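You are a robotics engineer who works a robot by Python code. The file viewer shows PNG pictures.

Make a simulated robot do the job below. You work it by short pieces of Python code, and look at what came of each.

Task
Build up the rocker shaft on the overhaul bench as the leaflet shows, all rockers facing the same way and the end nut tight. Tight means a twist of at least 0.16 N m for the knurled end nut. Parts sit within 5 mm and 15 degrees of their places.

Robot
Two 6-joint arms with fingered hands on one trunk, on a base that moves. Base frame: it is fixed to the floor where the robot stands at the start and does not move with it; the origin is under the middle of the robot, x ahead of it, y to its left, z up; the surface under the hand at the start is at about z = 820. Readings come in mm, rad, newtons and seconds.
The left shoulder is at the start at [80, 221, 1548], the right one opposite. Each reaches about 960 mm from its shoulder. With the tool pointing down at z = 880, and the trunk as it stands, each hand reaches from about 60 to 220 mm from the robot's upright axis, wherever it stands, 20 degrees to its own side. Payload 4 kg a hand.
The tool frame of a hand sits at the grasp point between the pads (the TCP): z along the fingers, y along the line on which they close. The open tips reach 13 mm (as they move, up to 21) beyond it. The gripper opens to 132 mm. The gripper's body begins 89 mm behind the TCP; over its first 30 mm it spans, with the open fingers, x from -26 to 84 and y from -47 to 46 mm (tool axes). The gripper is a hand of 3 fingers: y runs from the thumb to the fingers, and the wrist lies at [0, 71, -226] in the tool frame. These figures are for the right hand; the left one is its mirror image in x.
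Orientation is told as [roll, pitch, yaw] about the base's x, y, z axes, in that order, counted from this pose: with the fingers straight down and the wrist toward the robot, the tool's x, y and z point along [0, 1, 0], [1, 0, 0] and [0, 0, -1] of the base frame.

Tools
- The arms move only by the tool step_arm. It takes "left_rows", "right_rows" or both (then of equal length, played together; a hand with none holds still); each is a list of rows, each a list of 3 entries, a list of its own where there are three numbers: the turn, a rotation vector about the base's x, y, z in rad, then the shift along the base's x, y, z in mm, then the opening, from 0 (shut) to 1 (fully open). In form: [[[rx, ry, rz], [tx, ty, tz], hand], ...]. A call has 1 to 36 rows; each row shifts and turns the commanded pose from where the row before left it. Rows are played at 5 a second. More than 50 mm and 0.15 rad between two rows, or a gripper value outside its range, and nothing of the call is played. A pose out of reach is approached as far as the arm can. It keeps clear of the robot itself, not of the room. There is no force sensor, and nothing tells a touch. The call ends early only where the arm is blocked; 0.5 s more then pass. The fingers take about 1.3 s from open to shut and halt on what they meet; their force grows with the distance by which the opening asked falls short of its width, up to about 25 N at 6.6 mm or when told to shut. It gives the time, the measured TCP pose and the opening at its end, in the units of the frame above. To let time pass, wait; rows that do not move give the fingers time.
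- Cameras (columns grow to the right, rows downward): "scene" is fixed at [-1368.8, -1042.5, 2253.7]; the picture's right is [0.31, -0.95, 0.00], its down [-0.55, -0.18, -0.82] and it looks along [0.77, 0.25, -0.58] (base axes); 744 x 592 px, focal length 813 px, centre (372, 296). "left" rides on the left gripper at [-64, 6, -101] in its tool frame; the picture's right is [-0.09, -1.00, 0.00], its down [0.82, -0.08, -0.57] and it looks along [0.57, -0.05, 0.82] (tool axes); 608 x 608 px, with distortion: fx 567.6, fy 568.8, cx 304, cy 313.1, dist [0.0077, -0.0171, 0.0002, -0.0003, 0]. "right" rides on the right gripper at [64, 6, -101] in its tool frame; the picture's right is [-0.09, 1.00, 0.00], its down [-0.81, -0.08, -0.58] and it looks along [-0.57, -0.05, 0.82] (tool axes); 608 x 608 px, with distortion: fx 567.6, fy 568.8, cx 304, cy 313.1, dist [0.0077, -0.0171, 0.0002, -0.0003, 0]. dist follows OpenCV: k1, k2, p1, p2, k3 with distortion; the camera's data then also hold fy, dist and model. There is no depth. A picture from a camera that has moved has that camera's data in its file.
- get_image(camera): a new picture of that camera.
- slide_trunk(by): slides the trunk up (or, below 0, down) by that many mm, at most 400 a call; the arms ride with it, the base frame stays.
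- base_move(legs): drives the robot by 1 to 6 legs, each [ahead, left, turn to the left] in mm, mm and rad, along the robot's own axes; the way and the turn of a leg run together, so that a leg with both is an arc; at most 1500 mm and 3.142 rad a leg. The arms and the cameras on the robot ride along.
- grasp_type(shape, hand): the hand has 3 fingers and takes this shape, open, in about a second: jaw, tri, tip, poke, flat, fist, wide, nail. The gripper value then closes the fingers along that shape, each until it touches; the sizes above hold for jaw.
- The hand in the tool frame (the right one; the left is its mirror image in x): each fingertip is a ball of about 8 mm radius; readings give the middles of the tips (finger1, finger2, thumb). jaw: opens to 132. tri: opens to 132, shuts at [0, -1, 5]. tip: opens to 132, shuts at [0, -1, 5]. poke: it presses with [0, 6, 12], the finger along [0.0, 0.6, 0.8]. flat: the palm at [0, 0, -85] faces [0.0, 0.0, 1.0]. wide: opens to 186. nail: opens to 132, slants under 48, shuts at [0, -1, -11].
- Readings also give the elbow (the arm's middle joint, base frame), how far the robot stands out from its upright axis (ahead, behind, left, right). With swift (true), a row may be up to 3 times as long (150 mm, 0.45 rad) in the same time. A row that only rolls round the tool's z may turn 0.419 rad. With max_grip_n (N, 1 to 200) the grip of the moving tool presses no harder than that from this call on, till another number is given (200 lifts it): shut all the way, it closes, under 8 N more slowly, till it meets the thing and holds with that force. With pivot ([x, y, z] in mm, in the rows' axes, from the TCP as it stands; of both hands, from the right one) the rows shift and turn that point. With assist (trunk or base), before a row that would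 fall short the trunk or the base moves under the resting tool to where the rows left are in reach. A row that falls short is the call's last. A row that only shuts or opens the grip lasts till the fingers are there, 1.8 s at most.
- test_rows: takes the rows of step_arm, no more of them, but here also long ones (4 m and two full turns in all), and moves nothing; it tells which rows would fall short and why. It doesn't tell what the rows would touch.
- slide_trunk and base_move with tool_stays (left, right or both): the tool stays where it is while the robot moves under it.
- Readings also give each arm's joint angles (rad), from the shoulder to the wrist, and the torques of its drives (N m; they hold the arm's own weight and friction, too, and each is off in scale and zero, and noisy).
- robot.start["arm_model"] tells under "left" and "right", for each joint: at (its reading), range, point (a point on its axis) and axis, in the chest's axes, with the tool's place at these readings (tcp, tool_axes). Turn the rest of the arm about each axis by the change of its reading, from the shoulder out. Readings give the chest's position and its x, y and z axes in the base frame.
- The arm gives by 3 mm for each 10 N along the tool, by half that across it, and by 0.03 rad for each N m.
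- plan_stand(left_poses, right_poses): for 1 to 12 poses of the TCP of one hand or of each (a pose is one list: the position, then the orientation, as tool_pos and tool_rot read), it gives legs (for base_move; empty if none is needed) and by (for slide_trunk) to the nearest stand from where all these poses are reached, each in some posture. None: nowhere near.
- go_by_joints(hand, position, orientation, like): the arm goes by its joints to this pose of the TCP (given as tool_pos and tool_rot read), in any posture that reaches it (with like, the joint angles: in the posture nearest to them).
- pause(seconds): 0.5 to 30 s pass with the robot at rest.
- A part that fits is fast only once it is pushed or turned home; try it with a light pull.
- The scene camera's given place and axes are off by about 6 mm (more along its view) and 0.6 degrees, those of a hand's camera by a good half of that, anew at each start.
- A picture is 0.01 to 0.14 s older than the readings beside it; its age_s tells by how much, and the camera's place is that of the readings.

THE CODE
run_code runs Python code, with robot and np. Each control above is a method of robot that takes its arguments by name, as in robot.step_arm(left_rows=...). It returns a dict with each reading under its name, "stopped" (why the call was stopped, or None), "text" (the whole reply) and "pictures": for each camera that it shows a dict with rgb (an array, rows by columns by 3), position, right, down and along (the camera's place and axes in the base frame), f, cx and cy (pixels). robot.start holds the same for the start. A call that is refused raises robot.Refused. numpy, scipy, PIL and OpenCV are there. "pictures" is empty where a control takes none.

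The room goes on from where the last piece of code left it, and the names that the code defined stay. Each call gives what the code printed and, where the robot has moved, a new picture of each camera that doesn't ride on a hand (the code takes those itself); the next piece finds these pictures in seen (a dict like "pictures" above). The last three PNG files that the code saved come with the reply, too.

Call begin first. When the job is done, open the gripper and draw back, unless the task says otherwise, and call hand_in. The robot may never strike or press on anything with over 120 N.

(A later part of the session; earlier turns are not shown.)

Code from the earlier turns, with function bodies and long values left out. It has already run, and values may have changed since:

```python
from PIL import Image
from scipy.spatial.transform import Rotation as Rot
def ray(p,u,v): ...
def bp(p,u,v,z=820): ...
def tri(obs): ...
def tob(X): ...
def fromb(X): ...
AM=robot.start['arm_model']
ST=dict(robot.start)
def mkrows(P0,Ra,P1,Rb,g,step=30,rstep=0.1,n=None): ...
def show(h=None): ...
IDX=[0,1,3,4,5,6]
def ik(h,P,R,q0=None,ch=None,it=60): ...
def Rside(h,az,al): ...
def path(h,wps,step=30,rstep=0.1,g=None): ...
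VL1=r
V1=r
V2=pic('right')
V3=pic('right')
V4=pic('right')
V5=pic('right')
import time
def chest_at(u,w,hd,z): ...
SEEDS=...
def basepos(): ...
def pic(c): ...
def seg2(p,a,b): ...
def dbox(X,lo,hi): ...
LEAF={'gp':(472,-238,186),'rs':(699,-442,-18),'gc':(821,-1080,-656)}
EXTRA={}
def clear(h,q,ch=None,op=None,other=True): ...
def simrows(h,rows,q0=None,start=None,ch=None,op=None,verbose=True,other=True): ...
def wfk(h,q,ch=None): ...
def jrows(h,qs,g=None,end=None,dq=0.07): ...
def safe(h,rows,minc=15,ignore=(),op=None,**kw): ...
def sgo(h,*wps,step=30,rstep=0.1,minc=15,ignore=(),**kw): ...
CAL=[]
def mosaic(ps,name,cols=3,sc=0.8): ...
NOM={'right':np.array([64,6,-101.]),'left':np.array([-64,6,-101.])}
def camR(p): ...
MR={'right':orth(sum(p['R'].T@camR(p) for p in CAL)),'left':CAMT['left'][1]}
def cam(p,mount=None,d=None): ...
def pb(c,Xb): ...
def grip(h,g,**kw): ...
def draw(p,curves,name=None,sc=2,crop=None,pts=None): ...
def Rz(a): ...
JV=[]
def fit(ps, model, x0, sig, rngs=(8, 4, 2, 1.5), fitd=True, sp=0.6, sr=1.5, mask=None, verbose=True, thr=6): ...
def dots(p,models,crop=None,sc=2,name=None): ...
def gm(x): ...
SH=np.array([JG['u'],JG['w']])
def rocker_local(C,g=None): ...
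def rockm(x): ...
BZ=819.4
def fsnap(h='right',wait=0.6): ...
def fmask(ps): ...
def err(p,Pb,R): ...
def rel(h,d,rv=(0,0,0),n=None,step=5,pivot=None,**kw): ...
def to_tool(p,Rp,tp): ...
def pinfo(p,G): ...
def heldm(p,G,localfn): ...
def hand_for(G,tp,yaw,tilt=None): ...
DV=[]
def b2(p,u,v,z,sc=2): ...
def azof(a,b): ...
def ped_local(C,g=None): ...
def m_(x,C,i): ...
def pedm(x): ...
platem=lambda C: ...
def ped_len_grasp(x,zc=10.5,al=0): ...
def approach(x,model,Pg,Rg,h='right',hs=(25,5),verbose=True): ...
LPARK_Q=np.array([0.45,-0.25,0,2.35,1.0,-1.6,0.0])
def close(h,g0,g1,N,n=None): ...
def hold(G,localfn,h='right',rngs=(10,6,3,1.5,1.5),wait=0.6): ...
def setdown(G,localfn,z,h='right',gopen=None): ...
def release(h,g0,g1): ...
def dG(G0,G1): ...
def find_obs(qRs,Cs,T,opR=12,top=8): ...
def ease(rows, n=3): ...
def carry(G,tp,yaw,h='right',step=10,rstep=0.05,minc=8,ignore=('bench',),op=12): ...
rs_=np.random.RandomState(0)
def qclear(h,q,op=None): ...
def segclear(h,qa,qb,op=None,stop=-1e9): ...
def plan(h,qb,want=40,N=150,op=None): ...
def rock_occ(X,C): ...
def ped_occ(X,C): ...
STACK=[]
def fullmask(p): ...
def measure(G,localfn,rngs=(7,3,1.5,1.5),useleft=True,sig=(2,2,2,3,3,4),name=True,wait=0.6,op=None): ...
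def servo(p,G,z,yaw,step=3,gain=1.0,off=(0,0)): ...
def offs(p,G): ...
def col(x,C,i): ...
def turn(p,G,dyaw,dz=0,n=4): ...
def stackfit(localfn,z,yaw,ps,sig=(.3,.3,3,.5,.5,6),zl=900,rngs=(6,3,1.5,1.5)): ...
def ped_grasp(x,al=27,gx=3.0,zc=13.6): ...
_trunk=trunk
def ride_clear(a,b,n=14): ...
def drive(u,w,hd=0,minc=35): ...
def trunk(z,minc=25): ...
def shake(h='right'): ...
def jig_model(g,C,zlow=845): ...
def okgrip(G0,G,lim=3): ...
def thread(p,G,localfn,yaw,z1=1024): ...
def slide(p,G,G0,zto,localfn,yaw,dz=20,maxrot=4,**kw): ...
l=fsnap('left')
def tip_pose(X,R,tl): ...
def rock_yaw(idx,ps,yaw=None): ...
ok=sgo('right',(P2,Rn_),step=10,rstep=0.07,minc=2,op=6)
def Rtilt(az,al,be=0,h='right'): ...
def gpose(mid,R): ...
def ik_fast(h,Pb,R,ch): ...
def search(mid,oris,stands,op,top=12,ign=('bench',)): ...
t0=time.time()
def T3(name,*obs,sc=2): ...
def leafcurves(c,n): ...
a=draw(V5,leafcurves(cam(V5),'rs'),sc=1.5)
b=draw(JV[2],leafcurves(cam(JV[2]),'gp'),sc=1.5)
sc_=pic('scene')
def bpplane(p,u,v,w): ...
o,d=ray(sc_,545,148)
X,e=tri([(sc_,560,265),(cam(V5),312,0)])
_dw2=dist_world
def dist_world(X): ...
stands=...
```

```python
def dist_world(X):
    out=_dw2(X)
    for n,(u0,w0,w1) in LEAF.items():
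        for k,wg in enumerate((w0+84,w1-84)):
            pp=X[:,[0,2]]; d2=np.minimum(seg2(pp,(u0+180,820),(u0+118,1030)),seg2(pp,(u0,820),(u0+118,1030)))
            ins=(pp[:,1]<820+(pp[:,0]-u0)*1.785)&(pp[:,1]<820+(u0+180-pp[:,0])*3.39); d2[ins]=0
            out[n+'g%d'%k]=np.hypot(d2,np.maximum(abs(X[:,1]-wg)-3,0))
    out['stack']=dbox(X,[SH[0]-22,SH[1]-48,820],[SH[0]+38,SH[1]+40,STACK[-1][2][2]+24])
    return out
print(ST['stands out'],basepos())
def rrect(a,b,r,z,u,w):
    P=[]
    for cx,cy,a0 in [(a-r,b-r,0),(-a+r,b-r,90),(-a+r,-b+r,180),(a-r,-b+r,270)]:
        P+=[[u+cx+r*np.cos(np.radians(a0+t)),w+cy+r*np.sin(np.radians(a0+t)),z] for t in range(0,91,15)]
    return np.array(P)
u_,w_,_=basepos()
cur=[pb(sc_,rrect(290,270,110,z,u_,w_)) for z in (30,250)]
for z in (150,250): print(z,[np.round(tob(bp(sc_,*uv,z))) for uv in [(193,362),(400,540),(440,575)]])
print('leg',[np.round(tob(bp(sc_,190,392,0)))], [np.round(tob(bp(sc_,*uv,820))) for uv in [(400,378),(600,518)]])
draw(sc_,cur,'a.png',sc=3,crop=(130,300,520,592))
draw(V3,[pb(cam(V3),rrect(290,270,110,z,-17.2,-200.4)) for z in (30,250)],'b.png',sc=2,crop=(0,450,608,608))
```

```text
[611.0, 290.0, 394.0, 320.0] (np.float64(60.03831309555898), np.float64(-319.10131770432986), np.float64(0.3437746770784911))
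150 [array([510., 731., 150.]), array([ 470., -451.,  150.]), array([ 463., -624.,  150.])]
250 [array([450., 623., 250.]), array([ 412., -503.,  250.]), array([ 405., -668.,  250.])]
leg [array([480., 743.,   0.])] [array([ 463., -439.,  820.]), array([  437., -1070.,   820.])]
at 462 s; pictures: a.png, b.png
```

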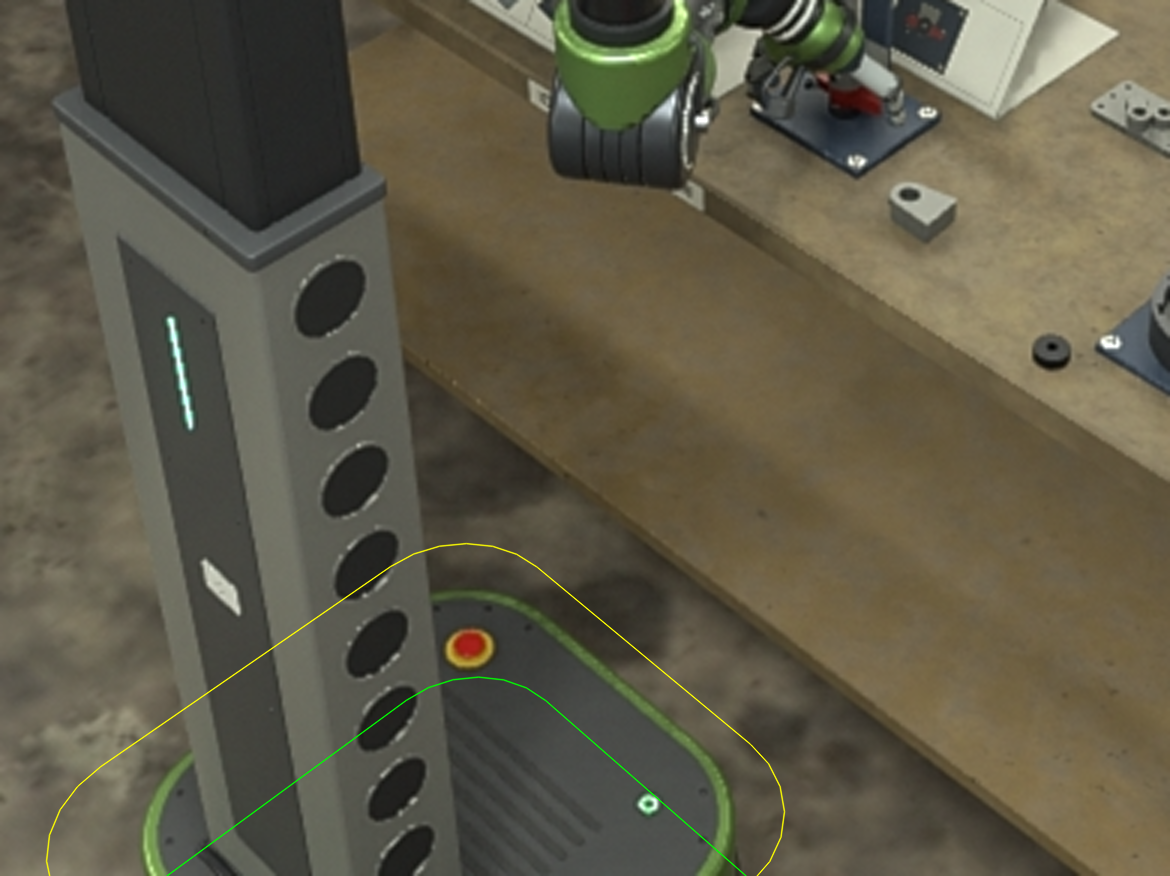

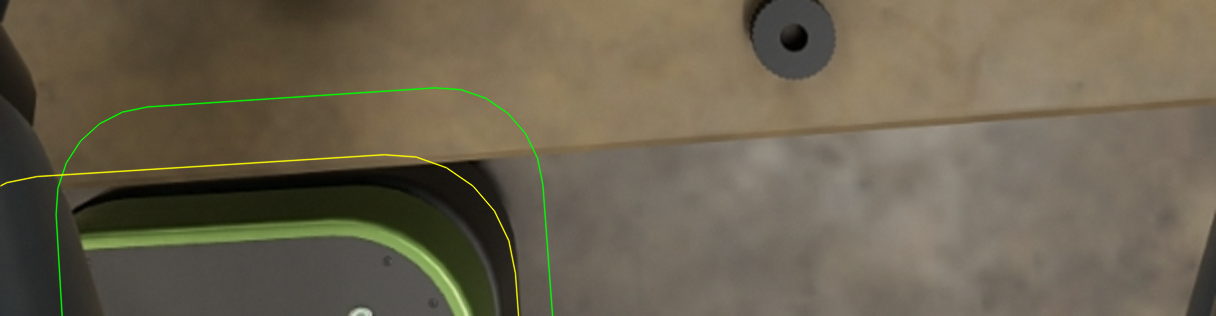

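```python
print('cabinet casters',[np.round(tob(bp(cam(l),u/2,v/2,40))) for u,v in [(635,1005),(570,1160)]])
STAND=(130,-660,72)
def seq(wps,ch,q0,op,step=25,other=False):
    P,R=fromb(wps[0][0]),wps[0][1]; rows=[]
    for Pb,R1 in wps[1:]:
        rows+=mkrows(P,R,fromb(Pb),R1,0,step,0.08); P,R=fromb(Pb),R1
    return simrows('right',rows,q0=q0,start=wps[0],ch=ch,op=op,other=other)
ch=chest_at(*STAND,1400)
g0=gpose([916,-520,831],Rtilt(41,-5)); q0=ik_fast('right',*g0,ch)[0][0]
for dz in (15,30,45): seq([g0,(g0[0]+[0,0,dz],g0[1])],ch,q0,48)
for tz in (1400,1450,1500):
    ch=chest_at(*STAND,tz); print(tz,[(u,z,[round(m,2) for q,m in ik_fast('right',*gpose([u,-550,z],Rtilt(41,-5)),ch)]) for u,z in [(916,831),(916,875),(860,875),(800,875),(740,875),(680,875),(680,835)]])
ch=chest_at(*STAND,1585)
print([(az,[round(m,2) for q,m in ik_fast('right',*gpose([660,-570,840],Rtilt(az,-5)),ch)]) for az in range(-60,290,20)])
ch=chest_at(*STAND,1400)
g1=gpose([916,-520,831],Rtilt(221,-8)); print([(q,m,{k:round(v) for k,v in clear('right',q,ch,48,False).items() if v<50}) for q,m in ik_fast('right',*g1,ch)])
```

```text
cabinet casters [array([ -240., -1828.,    40.]), array([ -593., -1850.,    40.])]
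right n 1 q [ 1.1   0.77  0.68  0.56 -1.88  1.1 ] err 0.0 mar 0.13 jump 0.09 {'bench': 17, 'gc': 46, 'plate': 49}
right n 2 q [ 1.1   0.75  0.75  0.57 -1.93  1.13] err 0.0 mar 0.08 jump 0.09 {'bench': 17, 'gc': 46, 'plate': 49}
right n 2 q [ 1.1   0.74  0.82  0.58 -1.97  1.16] err 0.1 mar 0.04 jump 0.13 {'bench': 24, 'gc': 46, 'plate': 51}
1400 [(916, 831, [0.14]), (916, 875, [0.0]), (860, 875, []), (800, 875, []), (740, 875, []), (680, 875, []), (680, 835, [])]
1450 [(916, 831, []), (916, 875, [0.17]), (860, 875, [0.01]), (800, 875, []), (740, 875, []), (680, 875, []), (680, 835, [])]
1500 [(916, 831, []), (916, 875, []), (860, 875, [0.16]), (800, 875, [0.05]), (740, 875, [0.0]), (680, 875, []), (680, 835, [0.09])]
[(-60, [0.52]), (-40, [0.68]), (-20, [0.65]), (0, [0.63]), (20, [0.43]), (40, [0.28]), (60, [0.16]), (80, [0.08]), (100, [0.05]), (120, [0.07]), (140, [0.13]), (160, [0.25]), (180, [0.41]), (200, [0.62]), (220, [0.87]), (240, [0.88]), (260, [0.68]), (280, [])]
[(array([ 0.92,  0.36,  0.  ,  1.32, -0.62, -1.31, -1.85]), 0.6938275994902214, {'bench': 1, 'rs': -4, 'plate': 28})]
at 462 s; pictures: none, as the robot has not moved
```

```python
ch=chest_at(*STAND,1400)
W=[gpose([700,-570,1020],Rtilt(0,45)),gpose([820,-555,950],Rtilt(20,25)),gpose([905,-525,890],Rtilt(36,5)),gpose([916,-520,862],Rtilt(41,-4)),gpose([916,-520,831],Rtilt(41,-4))]
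q0=ik_fast('right',*W[0],ch)[0][0]; print(q0); seq(W,ch,q0,48)
ok=sgo('right',([510,-420,960],None),([520,-500,1050],Rside('right',195,-15)),op=105)
QDR=np.array([0.55,0.05,0,2.1,0.8,-1.45,1.2]); print(tob(wfk('right',QDR)[0]))
ok=ok and safe('left',jrows('left',plan('left',LPARK_Q)),minc=25) and safe('right',jrows('right',plan('right',QDR)),minc=25)
show()
```

```text
Traceback (most recent call last):
  File "code79", line 4, in <module>
    q0=ik_fast('right',*W[0],ch)[0][0]; print(q0); seq(W,ch,q0,48)
       ~~~~~~~~~~~~~~~~~~~~~~~~~^^^
IndexError: list index out of range
at 462 s; pictures: none, as the robot has not moved
```

```python
for u,z in [(700,1020),(760,980),(820,950),(880,910)]:
    print(u,z,[((az,al),round(m,2),round(min(clear('right',q,ch,48,False).values()))) for az in (-20,0,20,40) for al in (10,25,40,55) for q,m in ik_fast('right',*gpose([u,-555,z],Rtilt(az,al)),ch)])
```

```text
700 1020 [((-20, 10), 0.12, 99), ((-20, 25), 0.03, 100), ((-20, 40), 0.01, 101), ((-20, 55), 0.06, 101), ((0, 10), 0.01, 110), ((0, 25), 0.05, 111), ((0, 40), 0.0, 113), ((0, 55), 0.03, 113), ((20, 25), 0.01, 124), ((20, 40), 0.07, 124), ((20, 55), 0.09, 124), ((40, 55), 0.04, 134)]
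760 980 [((-20, 10), 0.3, 48), ((-20, 25), 0.25, 49), ((-20, 40), 0.21, 50), ((-20, 55), 0.26, 49), ((0, 10), 0.11, 59), ((0, 25), 0.28, 61), ((0, 40), 0.22, 62), ((0, 55), 0.24, 63), ((20, 25), 0.1, 73), ((20, 40), 0.29, 74), ((20, 55), 0.31, 75), ((40, 40), 0.0, 89), ((40, 55), 0.13, 89)]
820 950 [((-20, 10), 0.39, 50), ((-20, 25), 0.46, 44), ((-20, 40), 0.42, 39), ((-20, 55), 0.45, 36), ((0, 10), 0.2, 41), ((0, 25), 0.42, 40), ((0, 40), 0.43, 40), ((0, 55), 0.44, 40), ((20, 25), 0.17, 50), ((20, 40), 0.38, 53), ((20, 55), 0.51, 56), ((40, 40), 0.07, 58), ((40, 55), 0.2, 55)]
880 910 [((-20, 10), 0.52, 37), ((-20, 25), 0.72, 43), ((-20, 40), 0.67, 42), ((-20, 55), 0.69, 35), ((0, 10), 0.33, 28), ((0, 25), 0.53, 31), ((0, 40), 0.68, 34), ((0, 55), 0.69, 37), ((20, 10), 0.12, 25), ((20, 25), 0.28, 23), ((20, 40), 0.47, 21), ((20, 55), 0.53, 19), ((40, 25), 0.04, 24), ((40, 40), 0.17, 20), ((40, 55), 0.28, 17)]
at 462 s; pictures: none, as the robot has not moved
```

```python
W=[gpose([830,-555,960],Rtilt(10,30)),gpose([900,-535,900],Rtilt(28,12)),gpose([916,-520,862],Rtilt(41,-4)),gpose([916,-520,831],Rtilt(41,-4))]
QW=ik_fast('right',*W[0],ch)[0][0]; print(QW); seq(W,ch,QW,48)
ok=sgo('right',([510,-420,960],None),([520,-500,1050],Rside('right',195,-15)),op=105)
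QDR=np.array([0.55,0.1,0,2.05,0.8,-1.45,1.2]); print(tob(wfk('right',QDR)[0]))
ok=ok and safe('left',jrows('left',plan('left',LPARK_Q)),minc=25) and safe('right',jrows('right',plan('right',QDR)),minc=25)
show()
```

```text
[ 1.23  0.03  0.    2.05  0.76 -1.65  1.47]
right n 13 q [ 1.11  0.77  0.63  0.56 -1.83  1.06] err 0.1 mar 0.06 jump 0.17 {'bench': 2, 'gc': 25, 'rs': 43, 'plate': 46}
right n 8 q [-0.29 -0.14  2.06 -0.71 -1.65 -1.6 ] err 0.0 mar 0.35 jump 0.11 {'stack': 57}
[ 655.16 -743.35 1209.28]
plan clearance 54 via 0
left n 29 q [ 0.45 -0.25  2.35  1.   -1.6   0.  ] err 0.0 mar 0.22 jump 0.07 {'gp': 54}
plan clearance 102 via 0
right n 41 q [ 0.55  0.1   2.05  0.8  -1.45  1.2 ] err 0.0 mar 0.36 jump 0.07 {}
left pos [ 467.9 -343.5 1272.1] bench [ 572.83  -93.78 1272.1 ] rot [-1.498, -0.754, 0.775] open 131.8 q [0.464, -0.264, 0.0, 2.356, 1.011, -1.609, -0.014]
right pos [ 250.4 -961.1 1208.6] bench [ 659.26 -742.82 1208.6 ] rot [0.913, -0.069, -2.395] open 104.3 q [0.553, 0.094, 0.0, 2.054, 0.806, -1.454, 1.197]
t 479.6 stopped None base [-91.3, -311.6, -0.465] chest [-85.6, -314.2, 1567.0]
at 480 s; pictures: scene
```

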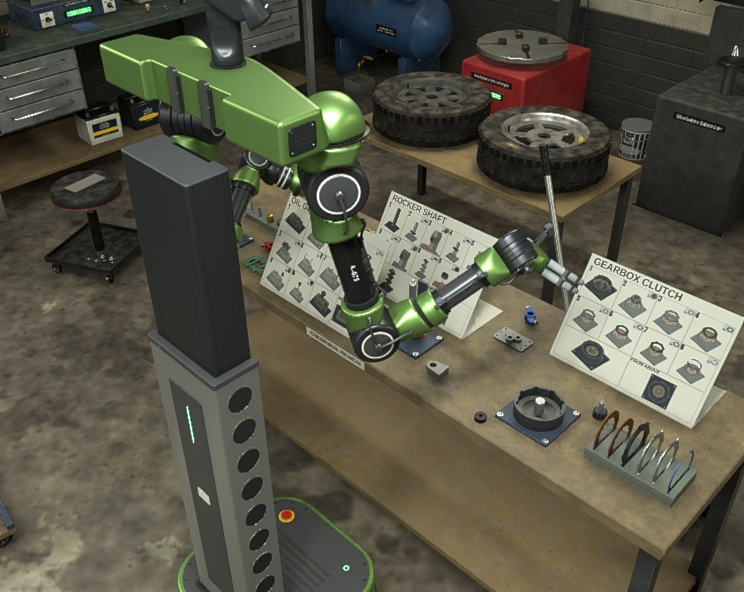

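```python
ok=drive(60,-660,72)
if ok: ok=drive(130,-660,72)
show(); print(ST['stands out'])
```

```text
{}
base [  62.2 -659.    70.2] None
{}
base [ 124.8 -660.4   72. ] None
left pos [  18.6 -126.5 1272.3] bench [  73.98 -104.29 1272.3 ] rot [-1.498, -0.753, 2.028] open 131.8 q [0.464, -0.264, 0.0, 2.356, 1.011, -1.609, -0.014]
right pos [ 537.4 -527.  1208.4] bench [ 718.03 -225.76 1208.4 ] rot [0.912, -0.07, -1.14] open 104.3 q [0.552, 0.094, 0.0, 2.054, 0.806, -1.452, 1.196]
t 487.4 stopped None base [-188.5, -645.1, 0.786] chest [-182.4, -643.5, 1567.2]
[634.0, 290.0, 399.0, 498.0]
at 487 s; pictures: scene
```

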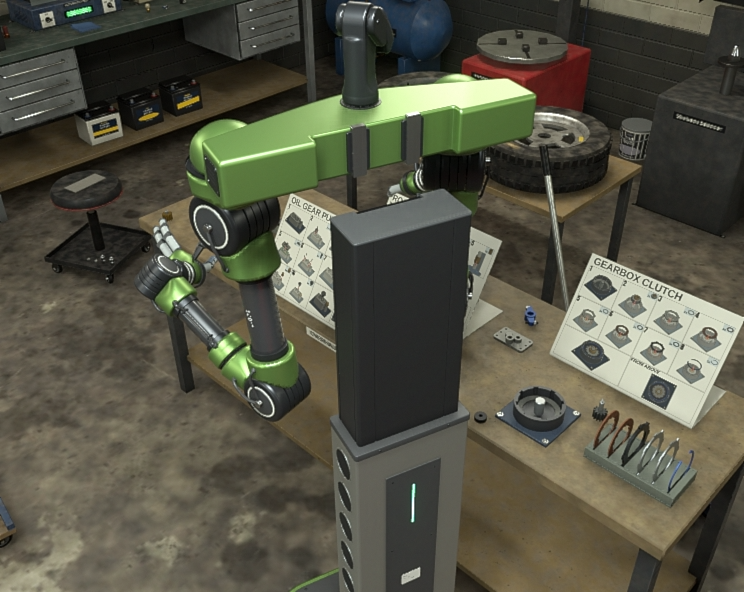

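```python
ok=safe('right',jrows('right',plan('right',QW)),minc=25)
if ok: ok=trunk(1400)
if ok:
    grip('right',0.8)
    BLUE1=np.array([914,-519.5,BZ,41.5]); p1=fsnap()
    BLUE1=fit([p1],lambda x,C,i:rockm(x)(C),BLUE1,[4,4,0.3,4],rngs=(12,6,3,1.5),mask=fmask([p1]))
    dots(p1,[rockm(BLUE1)],name='a.png'); show('right')
```

```text
plan clearance 51 via 0
right n 10 q [ 1.23  0.03  2.05  0.76 -1.65  1.47] err 0.0 mar 0.36 jump 0.07 {'rs': 48}
chest [-181.8, -644.1, 1403.3] None
fit n 115 med px 0.10 x [ 913.7  -519.48  819.42   40.66] sd [0.63 0.63 0.28 0.15]
right pos [ 487.3 -866.8  966.5] bench [ 827.57 -551.29  966.5 ] rot [0.521, 0.0, -1.869] open 104.3 q [1.23, 0.024, 0.0, 2.054, 0.768, -1.648, 1.466]
t 494.0 stopped None base [-188.4, -645.2, 0.786] chest [-181.6, -644.0, 1403.2]
at 494 s; pictures: scene, a.png
```

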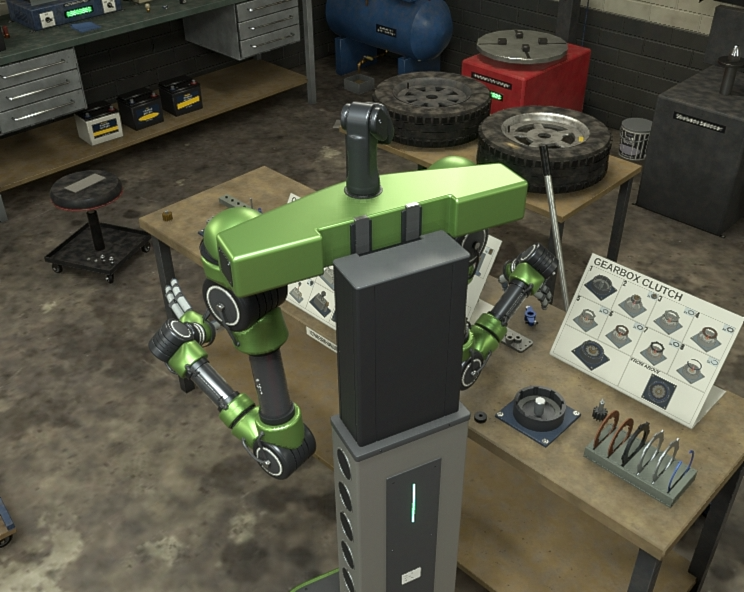

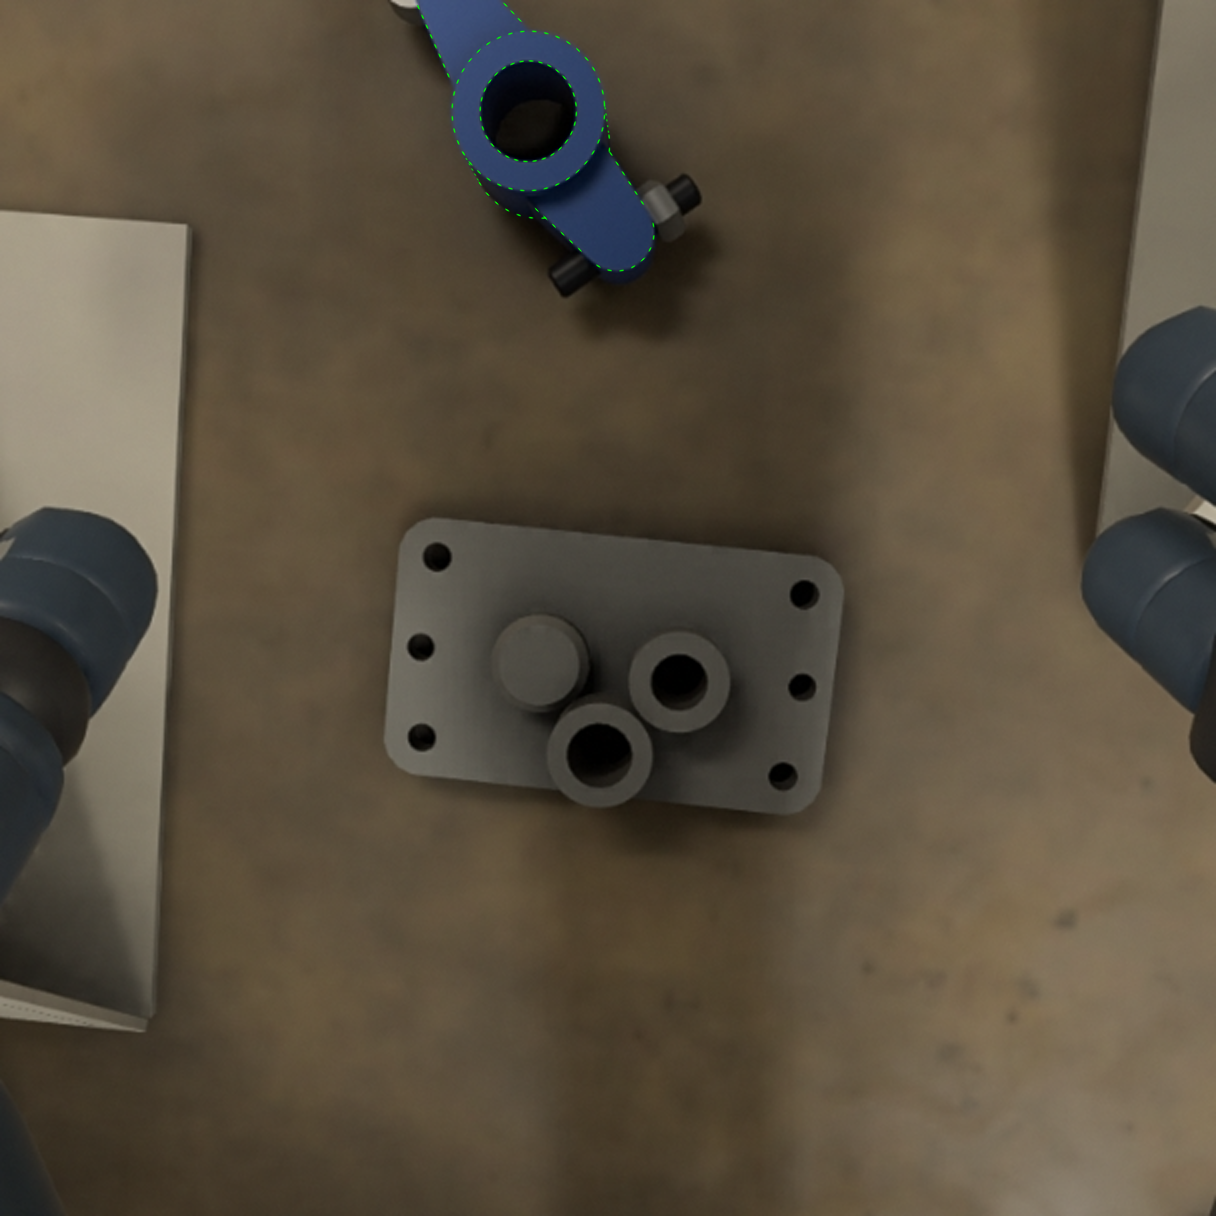

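```python
def boss_grasp(x,az,al=0,be=0,zc=11.0,yo=-1.8):
    R=Rtilt(az,al,be); yh=tob(R[:,1]); yh[2]=0; yh/=np.linalg.norm(yh)
    return gpose(np.array(x[:3])+[0,0,zc]+yo*yh,R)
grip('right',0.38)
Pg,Rg=boss_grasp(BLUE1,BLUE1[3],-3)
ok=sgo('right',W[1],(Pg+[0,0,30],Rg),op=50,minc=15)
if ok:
    p=approach(BLUE1,rockm,Pg,Rg,hs=(30,5))
    G=to_tool(p,Rz(np.radians(BLUE1[3])),BLUE1[:3]); print(np.round((p['tips']-G[1])@G[0],1).tolist())
    if np.linalg.norm(err(p,Pg,Rg)[0])<2.5:
        close('right',0.38,0.16,18)
        p,G=hold(G,rocker_local)
        rel('right',[0,0,15],n=5)
        p,G=hold(G,rocker_local)
    dots(p,[heldm(p,G,rocker_local)],name='a.png')
```

```text
right n 9 q [ 1.11  0.7   0.84  0.59 -1.93  1.13] err 0.1 mar 0.06 jump 0.18 {'gc': 26, 'bench': 32, 'rs': 40, 'plate': 48}
d [-0.14 -0.24 -1.05 -0.15 -0.24 -0.88] err (array([-0.13, -0.88, -3.83]), array([-0.06, -0.03, -0.37]))
d [ 0.61 -0.93 -1.16 -0.01  0.03 -1.16] err (array([ 0.31,  0.65, -0.39]), array([ 0.04, -0.11,  0.09]))
[[11.5, -31.1, 10.4], [-12.3, -31.3, 11.9], [-1.2, 36.3, 12.2]]
part at [ 913.25 -519.57  821.15] yaw 41.3 tilt(u,w) [ 1.55 -1.23] | n 123 open 27.4 tips [[11.7, -18.6, 9.8], [-13.3, -16.9, 11.3], [-0.7, 22.1, 10.9]]
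part at [ 913.62 -519.52  836.24] yaw 41.3 tilt(u,w) [ 1.61 -1.04] | n 126 open 27.4 tips [[11.8, -18.5, 9.9], [-13.2, -16.9, 11.3], [-0.6, 22.2, 11.0]]
at 508 s; pictures: scene, a.png
```

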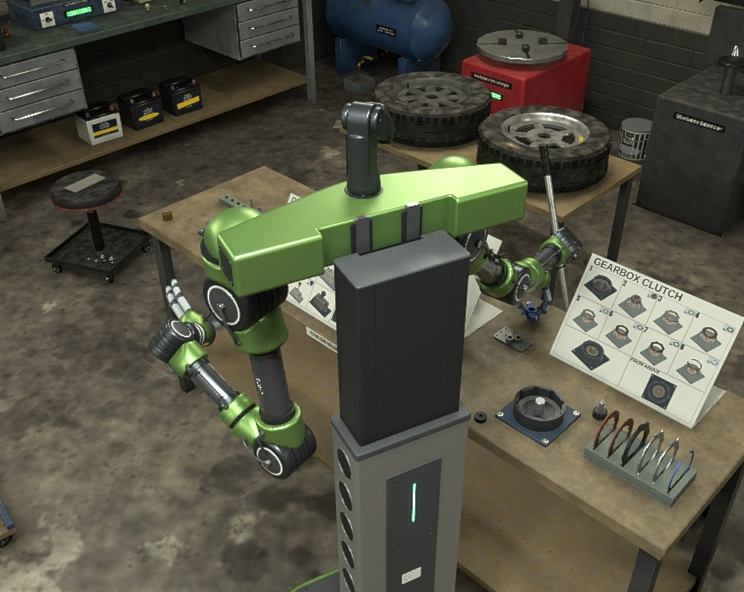

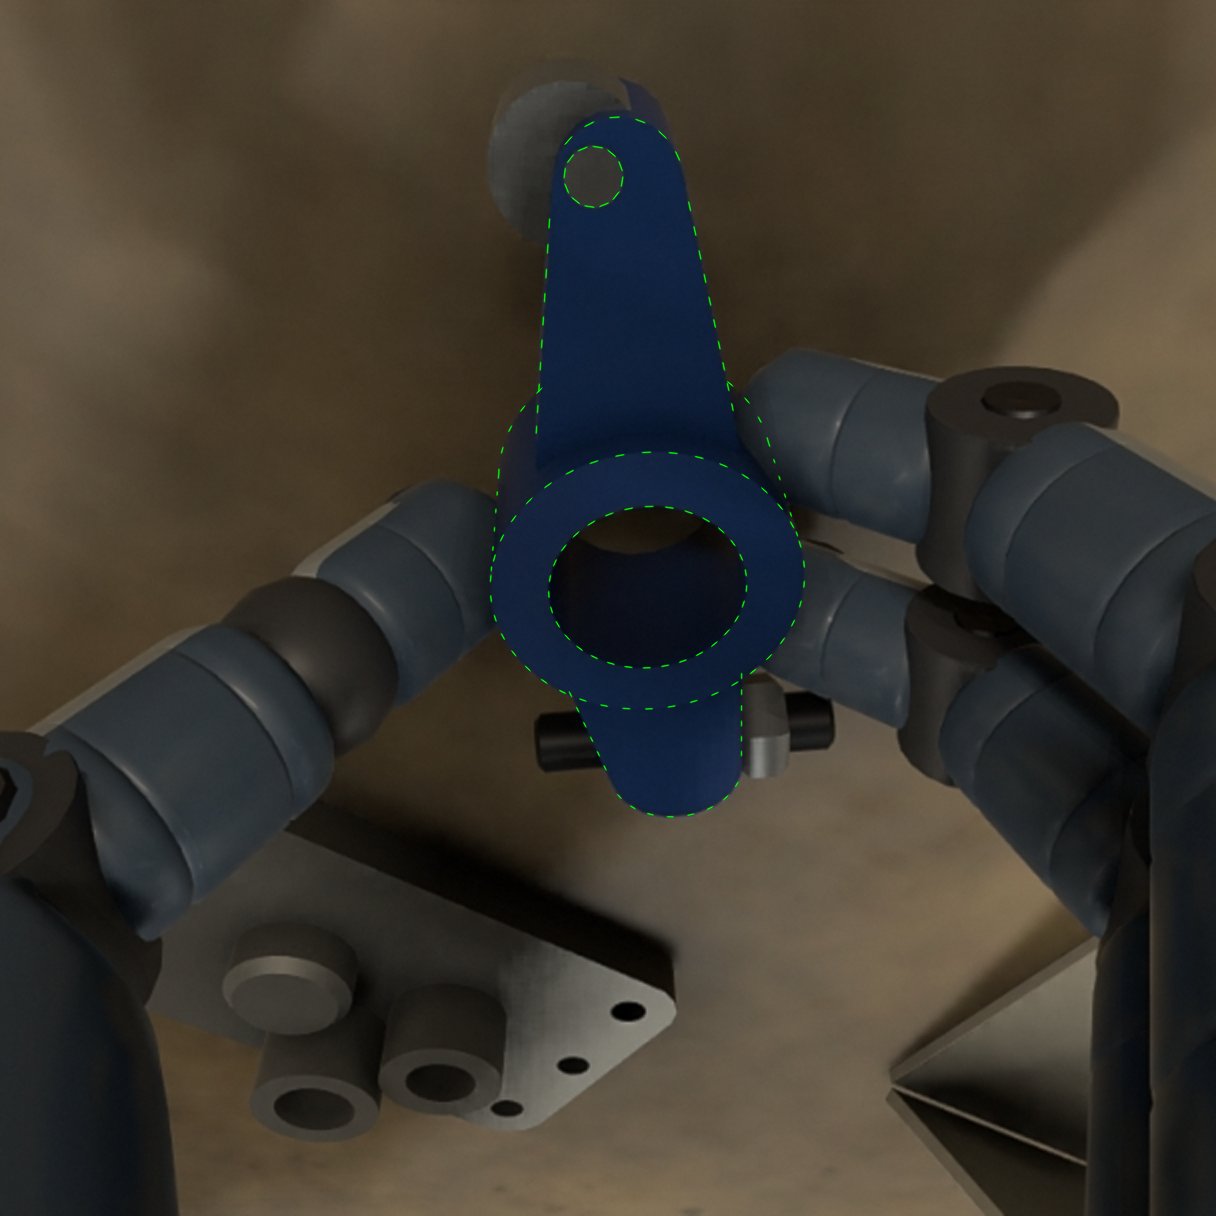

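```python
G0=G
def ego(*wps,step=12,rstep=0.05,minc=15,ignore=('bench',),op=28,h='right'):
    return safe(h,ease(path(h,wps,step,rstep)),minc,ignore,op=op)
ok=ego(gpose([910,-525,875],Rtilt(36,3)),gpose([880,-540,900],Rtilt(22,12)),gpose([790,-555,900],Rtilt(0,15)))
p,G=hold(G,rocker_local); print(dG(G0,G))
if ok:
    _trunk(1585,tool_stays='right'); show('right')
    p,G=hold(G,rocker_local); print(dG(G0,G))
    wps=[hand_for(G,[680,-570,880],0),hand_for(G,[640,-575,836],20),hand_for(G,[630,-580,834],100),hand_for(G,[640,-578,834],160),hand_for(G,[675,-575,834],222)]
    simrows('right',path('right',wps,20,0.08),op=28)
```

```text
right n 21 q [ 1.18  0.    1.96  0.68 -1.63  1.71] err 0.1 mar 0.07 jump 0.10 {'bench': 20, 'gc': 23, 'plate': 31, 'rs': 45}
part at [ 794.35 -557.1   889.62] yaw 0.6 tilt(u,w) [-16.8   -0.72] | n 123 open 26.3 tips [[11.3, -18.3, 10.5], [-12.5, -18.0, 13.0], [-0.3, 22.1, 12.3]]
in-hand change: rot [-1.09  0.33  0.07] deg, shift [-0.1   0.64 -0.4 ]
chest [-182.1, -644.5, 1580.8] None
right pos [ 451.7 -853.9  903.7] bench [ 790.   -555.95  903.7 ] rot [0.257, 0.001, -2.045] open 26.2 q [1.194, -0.01, 0.0, 1.449, 0.73, -1.234, 1.361]
t 515.9 stopped None base [-188.4, -645.2, 0.786] chest [-182.1, -644.5, 1580.8]
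part at [ 794.77 -557.34  889.04] yaw 0.6 tilt(u,w) [-16.8   -0.71] | n 117 open 26.2 tips [[11.3, -18.3, 10.5], [-13.1, -16.9, 12.0], [-0.3, 22.1, 12.4]]
in-hand change: rot [-1.08  0.38  0.05] deg, shift [-0.1   0.67 -0.47]
right n 57 q [ 0.82 -0.18  1.48 -0.71 -1.16 -1.59] err 0.0 mar 0.01 jump 0.07 {'bench': 17, 'plate': 30, 'ped1': 46, 'rs': 47}
at 517 s; pictures: scene
```

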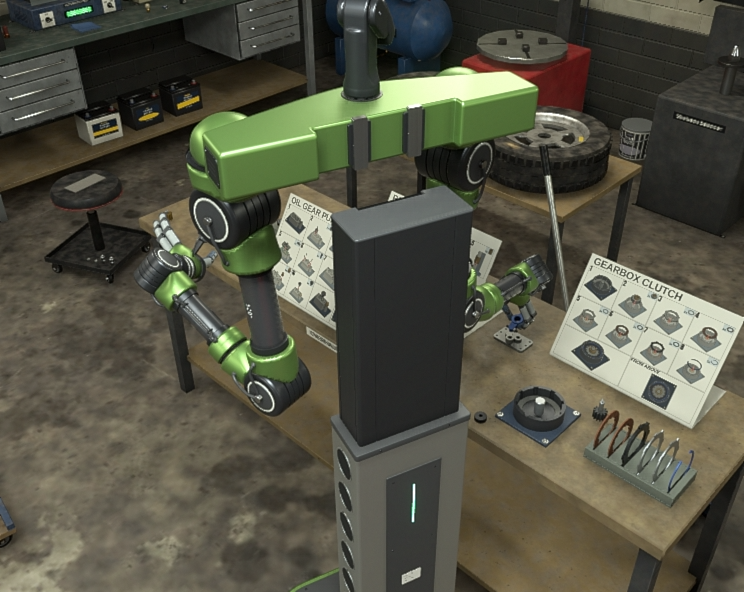

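```python
best=None
for be in (-8,8):
    wps=[hand_for(G,[680,-570,880],0),hand_for(G,[645,-575,838],20),gpose([635,-580,850],Rtilt(70,0,be)),gpose([635,-580,850],Rtilt(130,0,be)),hand_for(G,[655,-578,836],180),hand_for(G,[675,-575,834],222)]
    q,e,m,D=simrows('right',path('right',wps,20,0.08),op=28)
    if best is None or m>best[0]: best=(m,wps)
ok=ego(*best[1],step=12,rstep=0.06,minc=10)
p,G=hold(G,rocker_local); print(dG(G0,G))
if ok:
    p,G,BLUE1=setdown(G,rocker_local,BZ)
    release('right',0.22,0.40)
    rel('right',[0,0,45],n=6)
    p=fsnap(); BLUE1=fit([p],lambda x,C,i:rockm(x)(C),BLUE1,[3,3,.3,5],mask=fmask([p]))
    dots(p,[rockm(BLUE1)],name='a.png')
```

```text
right n 58 q [ 0.82 -0.18  1.48 -0.71 -1.16 -1.59] err 0.0 mar 0.10 jump 0.07 {'bench': 17, 'plate': 30, 'ped1': 46, 'rs': 47}
right n 58 q [ 0.82 -0.18  1.48 -0.71 -1.16 -1.59] err 37.4 mar 0.00 jump 0.07 {'bench': 13, 'plate': 30, 'rs': 47, 'ped1': 54}
right n 81 q [ 0.82 -0.18  1.48 -0.71 -1.16 -1.59] err 0.1 mar 0.10 jump 0.06 {'bench': 17, 'plate': 30, 'rs': 46, 'ped1': 46}
part at [ 673.94 -574.88  834.74] yaw -138.2 tilt(u,w) [ 0.43 -0.02] | n 132 open 26.2 tips [[11.3, -18.3, 10.6], [-13.1, -16.9, 12.0], [-0.2, 22.1, 12.5]]
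in-hand change: rot [-1.18  0.46  0.1 ] deg, shift [-0.13  0.64 -0.54]
part at [ 673.93 -574.88  834.74] yaw -138.2 tilt(u,w) [ 0.44 -0.02] | n 132 open 26.2 tips [[11.3, -18.3, 10.6], [-13.1, -16.9, 12.0], [-0.2, 22.1, 12.5]]
part at [ 673.91 -574.38  821.65] yaw -138.2 tilt(u,w) [-0.05  0.04] | n 130 open 26.2 tips [[11.3, -18.3, 10.6], [-13.1, -16.9, 12.0], [-0.2, 22.1, 12.5]]
part at [ 673.68 -575.03  819.72] yaw -138.2 tilt(u,w) [ 0.03 -0.02] | n 129 open 26.2 tips [[11.3, -18.3, 10.5], [-13.1, -16.9, 11.9], [-0.2, 22.1, 12.4]]
fit n 141 med px 0.12 x [ 674.37 -575.45  819.54 -138.2 ] sd [0.59 0.59 0.27 0.1 ]
at 543 s; pictures: scene, a.png
```

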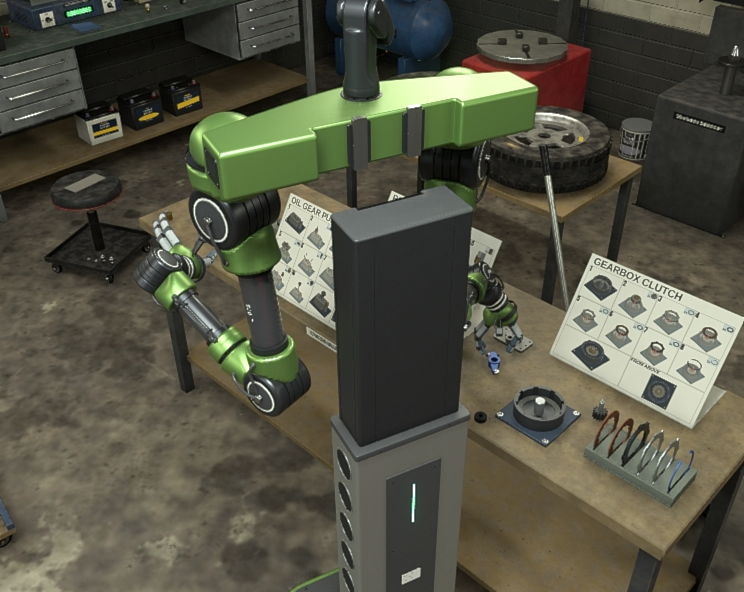

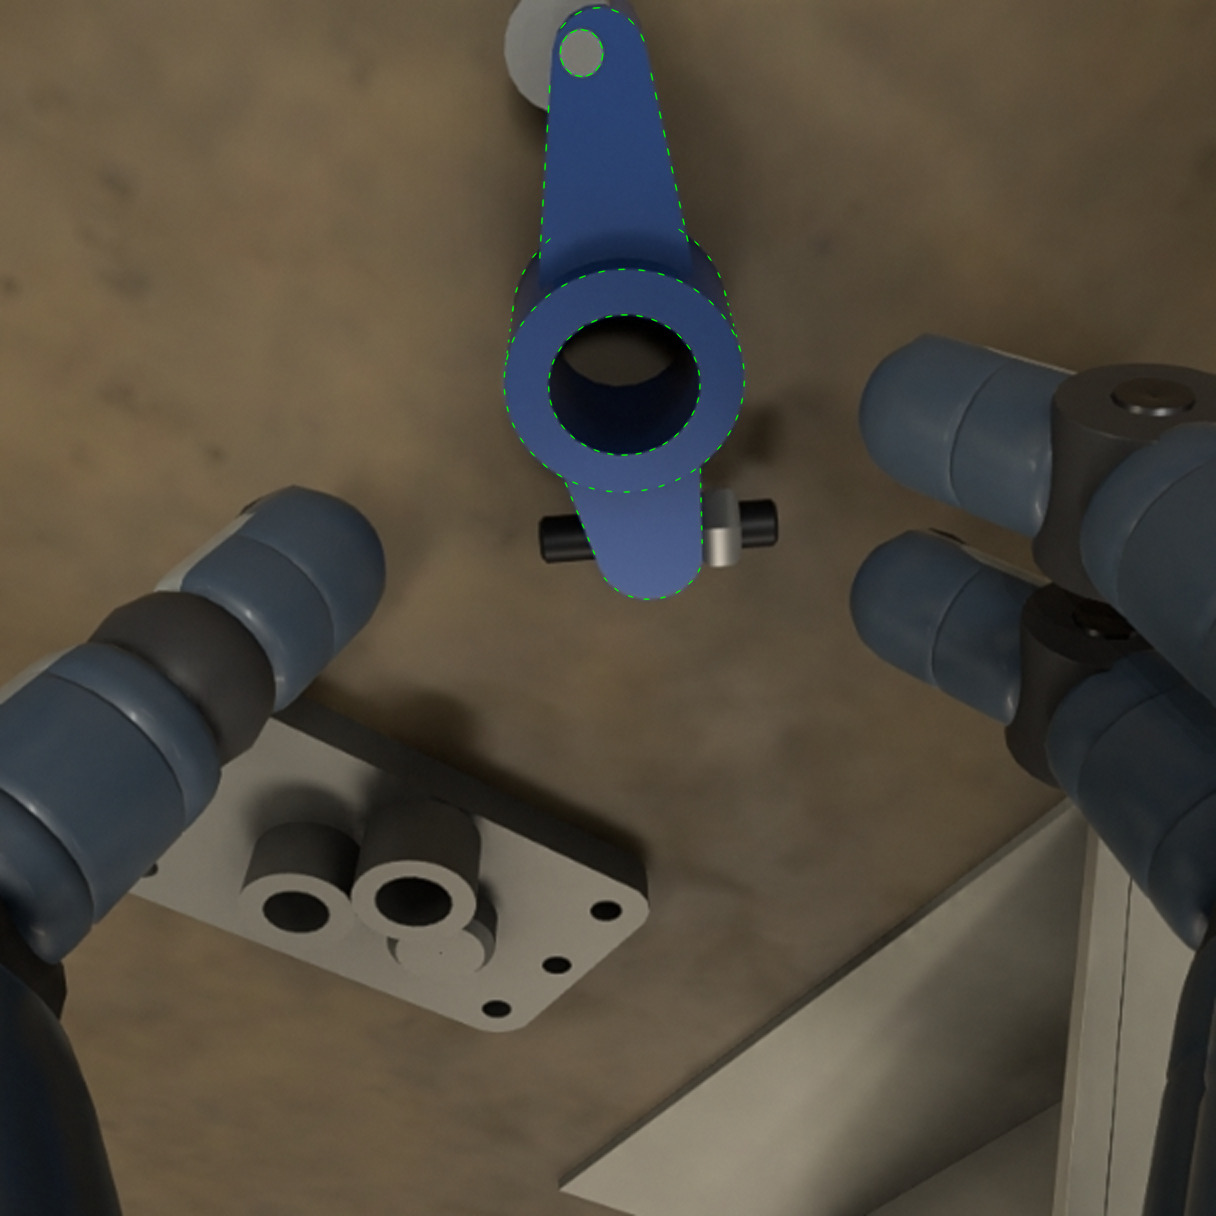

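```python
EXTRA['blue1']=((670,-579),45,842)
b=basepos(); SP0=[955.4,-303,837]
rsps=search(SP0,[(az,al,be) for az in (50,58,66,74) for al in (35,42,50) for be in (0,6)],[(b[0],b[1],b[2],z) for z in (1260,1290,1320,1350)],42,top=10)
```

```text
36 rsg0 (np.float64(124.89126724081225), np.float64(-660.4390746821269), np.float64(72.02079484794449), 1290) (66, 42, 6) [ 0.98  0.89  0.56  0.98 -1.76  0.41] 0.25
36 rsg0 (np.float64(124.89126724081225), np.float64(-660.4390746821269), np.float64(72.02079484794449), 1260) (66, 42, 6) [ 0.98  0.85  0.71  1.01 -1.82  0.51] 0.18
32 rs (np.float64(124.89126724081225), np.float64(-660.4390746821269), np.float64(72.02079484794449), 1290) (74, 42, 0) [ 0.97  0.89  0.58  0.92 -1.78  0.34] 0.23
28 rsg0 (np.float64(124.89126724081225), np.float64(-660.4390746821269), np.float64(72.02079484794449), 1320) (58, 42, 6) [ 0.97  0.78  0.68  1.01 -1.64  0.5 ] 0.37
32 rsg0 (np.float64(124.89126724081225), np.float64(-660.4390746821269), np.float64(72.02079484794449), 1260) (74, 42, 0) [ 0.97  0.86  0.72  0.94 -1.85  0.44] 0.16
28 rsg0 (np.float64(124.89126724081225), np.float64(-660.4390746821269), np.float64(72.02079484794449), 1290) (58, 42, 6) [ 0.97  0.75  0.82  1.02 -1.7   0.6 ] 0.31
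29 rsg0 (np.float64(124.89126724081225), np.float64(-660.4390746821269), np.float64(72.02079484794449), 1290) (66, 50, 6) [ 1.    0.83  0.6   1.07 -1.74  0.3 ] 0.27
28 rsg0 (np.float64(124.89126724081225), np.float64(-660.4390746821269), np.float64(72.02079484794449), 1260) (58, 42, 6) [ 0.97  0.74  0.92  1.03 -1.75  0.68] 0.26
26 rsg0 (np.float64(124.89126724081225), np.float64(-660.4390746821269), np.float64(72.02079484794449), 1320) (66, 42, 0) [ 0.96  0.78  0.69  0.95 -1.66  0.44] 0.34
29 rsg0 (np.float64(124.89126724081225), np.float64(-660.4390746821269), np.float64(72.02079484794449), 1260) (66, 50, 6) [ 1.    0.8   0.75  1.09 -1.8   0.41] 0.21
at 543 s; pictures: none, as the robot has not moved
```

```python
RSP=Rtilt(66,42,3)
WB=gpose([925,-525,915],Rtilt(32,40)); WC=gpose([940,-450,890],Rtilt(52,42,3)); WD=gpose([945,-350,872],Rtilt(63,42,3)); WE=gpose([955.4,-303,837],RSP)
ch=chest_at(*b,1400); q,e,m,D=seq([W[0],WB],ch,QW,50)
ch=chest_at(*b,1305); q=ik('right',fromb(WB[0]),WB[1],q,ch)[0]; print(q,{k:round(v) for k,v in clear('right',q,ch,50,False).items() if v<60})
q,e,m,D=seq([WB,WC,WD,WE],ch,q,50)
if e<1 and m>0.1 and min(v for k,v in D.items() if k!='bench')>20:
    ok=sgo('right',([660,-575,960],None),op=52) and safe('right',jrows('right',plan('right',QW)),minc=25) and trunk(1400) and sgo('right',WB,op=52,minc=20)
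    if ok:
        _trunk(1305,tool_stays='right'); show('right')
        ok=sgo('right',WC,op=52,minc=20,step=20); p1=fsnap()
        ok=ok and sgo('right',WD,op=52,minc=20,step=15); p2=fsnap()
        mosaic([p1,p2],'a.png',2,1.4)
```

```text
right n 6 q [ 1.27  0.28  1.53  0.94 -1.65  0.89] err 0.0 mar 0.36 jump 0.10 {'gc': 39, 'rs': 43}
[ 1.27  0.34  0.    1.72  0.97 -1.79  1.1 ] {'gc': 52, 'clutch': 38, 'nut': 59}
right n 13 q [ 0.97  0.83  0.63  0.97 -1.71  0.43] err 0.0 mar 0.10 jump 0.16 {'gc': -1, 'bench': 0, 'rsg0': 12, 'rs': 32, 'clutch': 39}
at 543 s; pictures: none, as the robot has not moved
```

```python
def qc(q,ch,op):
    rg=np.array(AM['right']['range']); m=np.min(np.minimum(q-rg[:,0],rg[:,1]-q)[IDX])
    D=clear('right',q,ch,op,False); D['bench']+=15
    return min(min(D.values()),(m-0.05)*400)
def pathscore(qs,ch,op):
    cs=[]
    for qa,qb in zip(qs,qs[1:]):
        n=max(3,int(abs(qb-qa).max()/0.05)+1)
        cs+=[qc(qa+(qb-qa)*t,ch,op) for t in np.linspace(0,1,n+1)[1:]]
    cs=np.array(cs); return cs.min()+0.15*np.minimum(cs,45).mean()-2*sum(np.linalg.norm(b_-a_) for a_,b_ in zip(qs,qs[1:])),cs.min()
ch=chest_at(*b,1305)
WB=gpose([925,-520,915],Rtilt(15,40)); qB=ik('right',fromb(WB[0])+[0,0,3],WB[1],QW,ch)[0]; print(qB,qc(qB,ch,46))
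WD=gpose([960,-325,872],RSP); qD=ik('right',fromb(WD[0])+[0,0,3],WD[1],q,ch)[0]; print(qD,qc(qD,ch,46))
qs=[qB,qB+(qD-qB)/3,qB+(qD-qB)*2/3,qD]; best=pathscore(qs,ch,46); t0=time.time()
while time.time()-t0<25:
    c=[x_.copy() for x_ in qs]; k=rs_.randint(1,3); c[k]+=rs_.randn(7)*np.array([.04,.06,0,.1,.1,.1,.15])*rs_.uniform(.2,1.2)
    s_=pathscore(c,ch,46)
    if s_[0]>best[0]: best=s_; qs=c
print(best)
for q_ in qs:
    P_,R_=wfk('right',q_,ch); print(q_[IDX],np.round(tob(P_)),{k:round(v) for k,v in clear('right',q_,ch,46,False).items() if v<50})
QSP=qs
ch4=chest_at(*b,1400); q,e,m,D=seq([W[0],WB],ch4,QW,46)
```

```text
[ 1.19  0.25  0.    1.85  0.81 -1.56  1.34] 46.473490972365965
[ 1.    0.79  0.    0.8   0.98 -1.82  0.52] 35.726639353088416
(np.float64(39.39564521772432), np.float64(35.726639353088416))
[ 1.19  0.25  1.85  0.81 -1.56  1.34] [ 922. -521.  919.] {'clutch': 50, 'nut': 46}
[ 1.13  0.43  1.55  0.89 -1.61  1.14] [ 964. -458.  907.] {}
[ 1.03  0.7   1.1   0.99 -1.7   0.78] [ 991. -354.  914.] {}
[ 1.    0.79  0.8   0.98 -1.82  0.52] [ 959. -328.  876.] {'bench': 35, 'rs': 48, 'rsg0': 36}
right n 5 q [ 1.19  0.18  1.66  0.83 -1.38  1.15] err 0.0 mar 0.41 jump 0.08 {'rs': 42, 'gc': 48}
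at 543 s; pictures: none, as the robot has not moved
```

```python
grip('right',0.36)
ok=sgo('right',([660,-575,960],None),op=48) and safe('right',jrows('right',plan('right',QW)),minc=25) and trunk(1400) and sgo('right',WB,op=48,minc=20)
if ok:
    _trunk(1305,tool_stays='right'); show('right')
    ok=safe('right',jrows('right',QSP[1:3],dq=0.05),minc=25); p1=fsnap()
    ok=ok and safe('right',jrows('right',QSP[3:],dq=0.04),minc=25); p2=fsnap()
    mosaic([p1,p2],'a.png',2,1.4); show('right')
```

```text
right n 3 q [ 0.79 -0.28  1.9  -0.66 -1.43 -1.78] err 0.0 mar 0.58 jump 0.11 {'blue1': 52}
plan clearance 40 via 1
right n 47 q [ 1.23  0.03  2.05  0.76 -1.65  1.47] err 0.0 mar 0.36 jump 0.07 {'rs': 40}
chest [-182.9, -644.5, 1402.4] None
right n 4 q [ 1.19  0.17  1.67  0.83 -1.39  1.15] err 0.0 mar 0.42 jump 0.10 {'rs': 40, 'gc': 48}
chest [-183.3, -645.0, 1307.7] None
right pos [ 586.9 -880.4  918.5] bench [ 922.5  -518.22  918.5 ] rot [0.696, 0.004, -1.78] open 47.3 q [1.201, 0.234, 0.0, 1.869, 0.82, -1.566, 1.337]
t 561.5 stopped None base [-188.4, -645.2, 0.786] chest [-183.3, -645.0, 1307.7]
right n 17 q [ 1.03  0.7   1.1   0.99 -1.7   0.78] err 0.0 mar 0.31 jump 0.05 {'clutch': 49, 'gc': 49, 'nut': 50, 'rs': 58}
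right n 9 q [ 1.    0.79  0.8   0.98 -1.82  0.52] err 0.0 mar 0.19 jump 0.04 {'bench': 35, 'rsg0': 41, 'rs': 47}
right pos [ 713.6 -727.5  876.2] bench [ 966.02 -324.47  876.2 ] rot [0.74, 0.035, -0.855] open 47.3 q [1.009, 0.777, 0.0, 0.833, 0.986, -1.824, 0.517]
t 568.9 stopped None base [-188.4, -645.2, 0.786] chest [-181.4, -645.4, 1307.2]
at 569 s; pictures: scene, a.png
```

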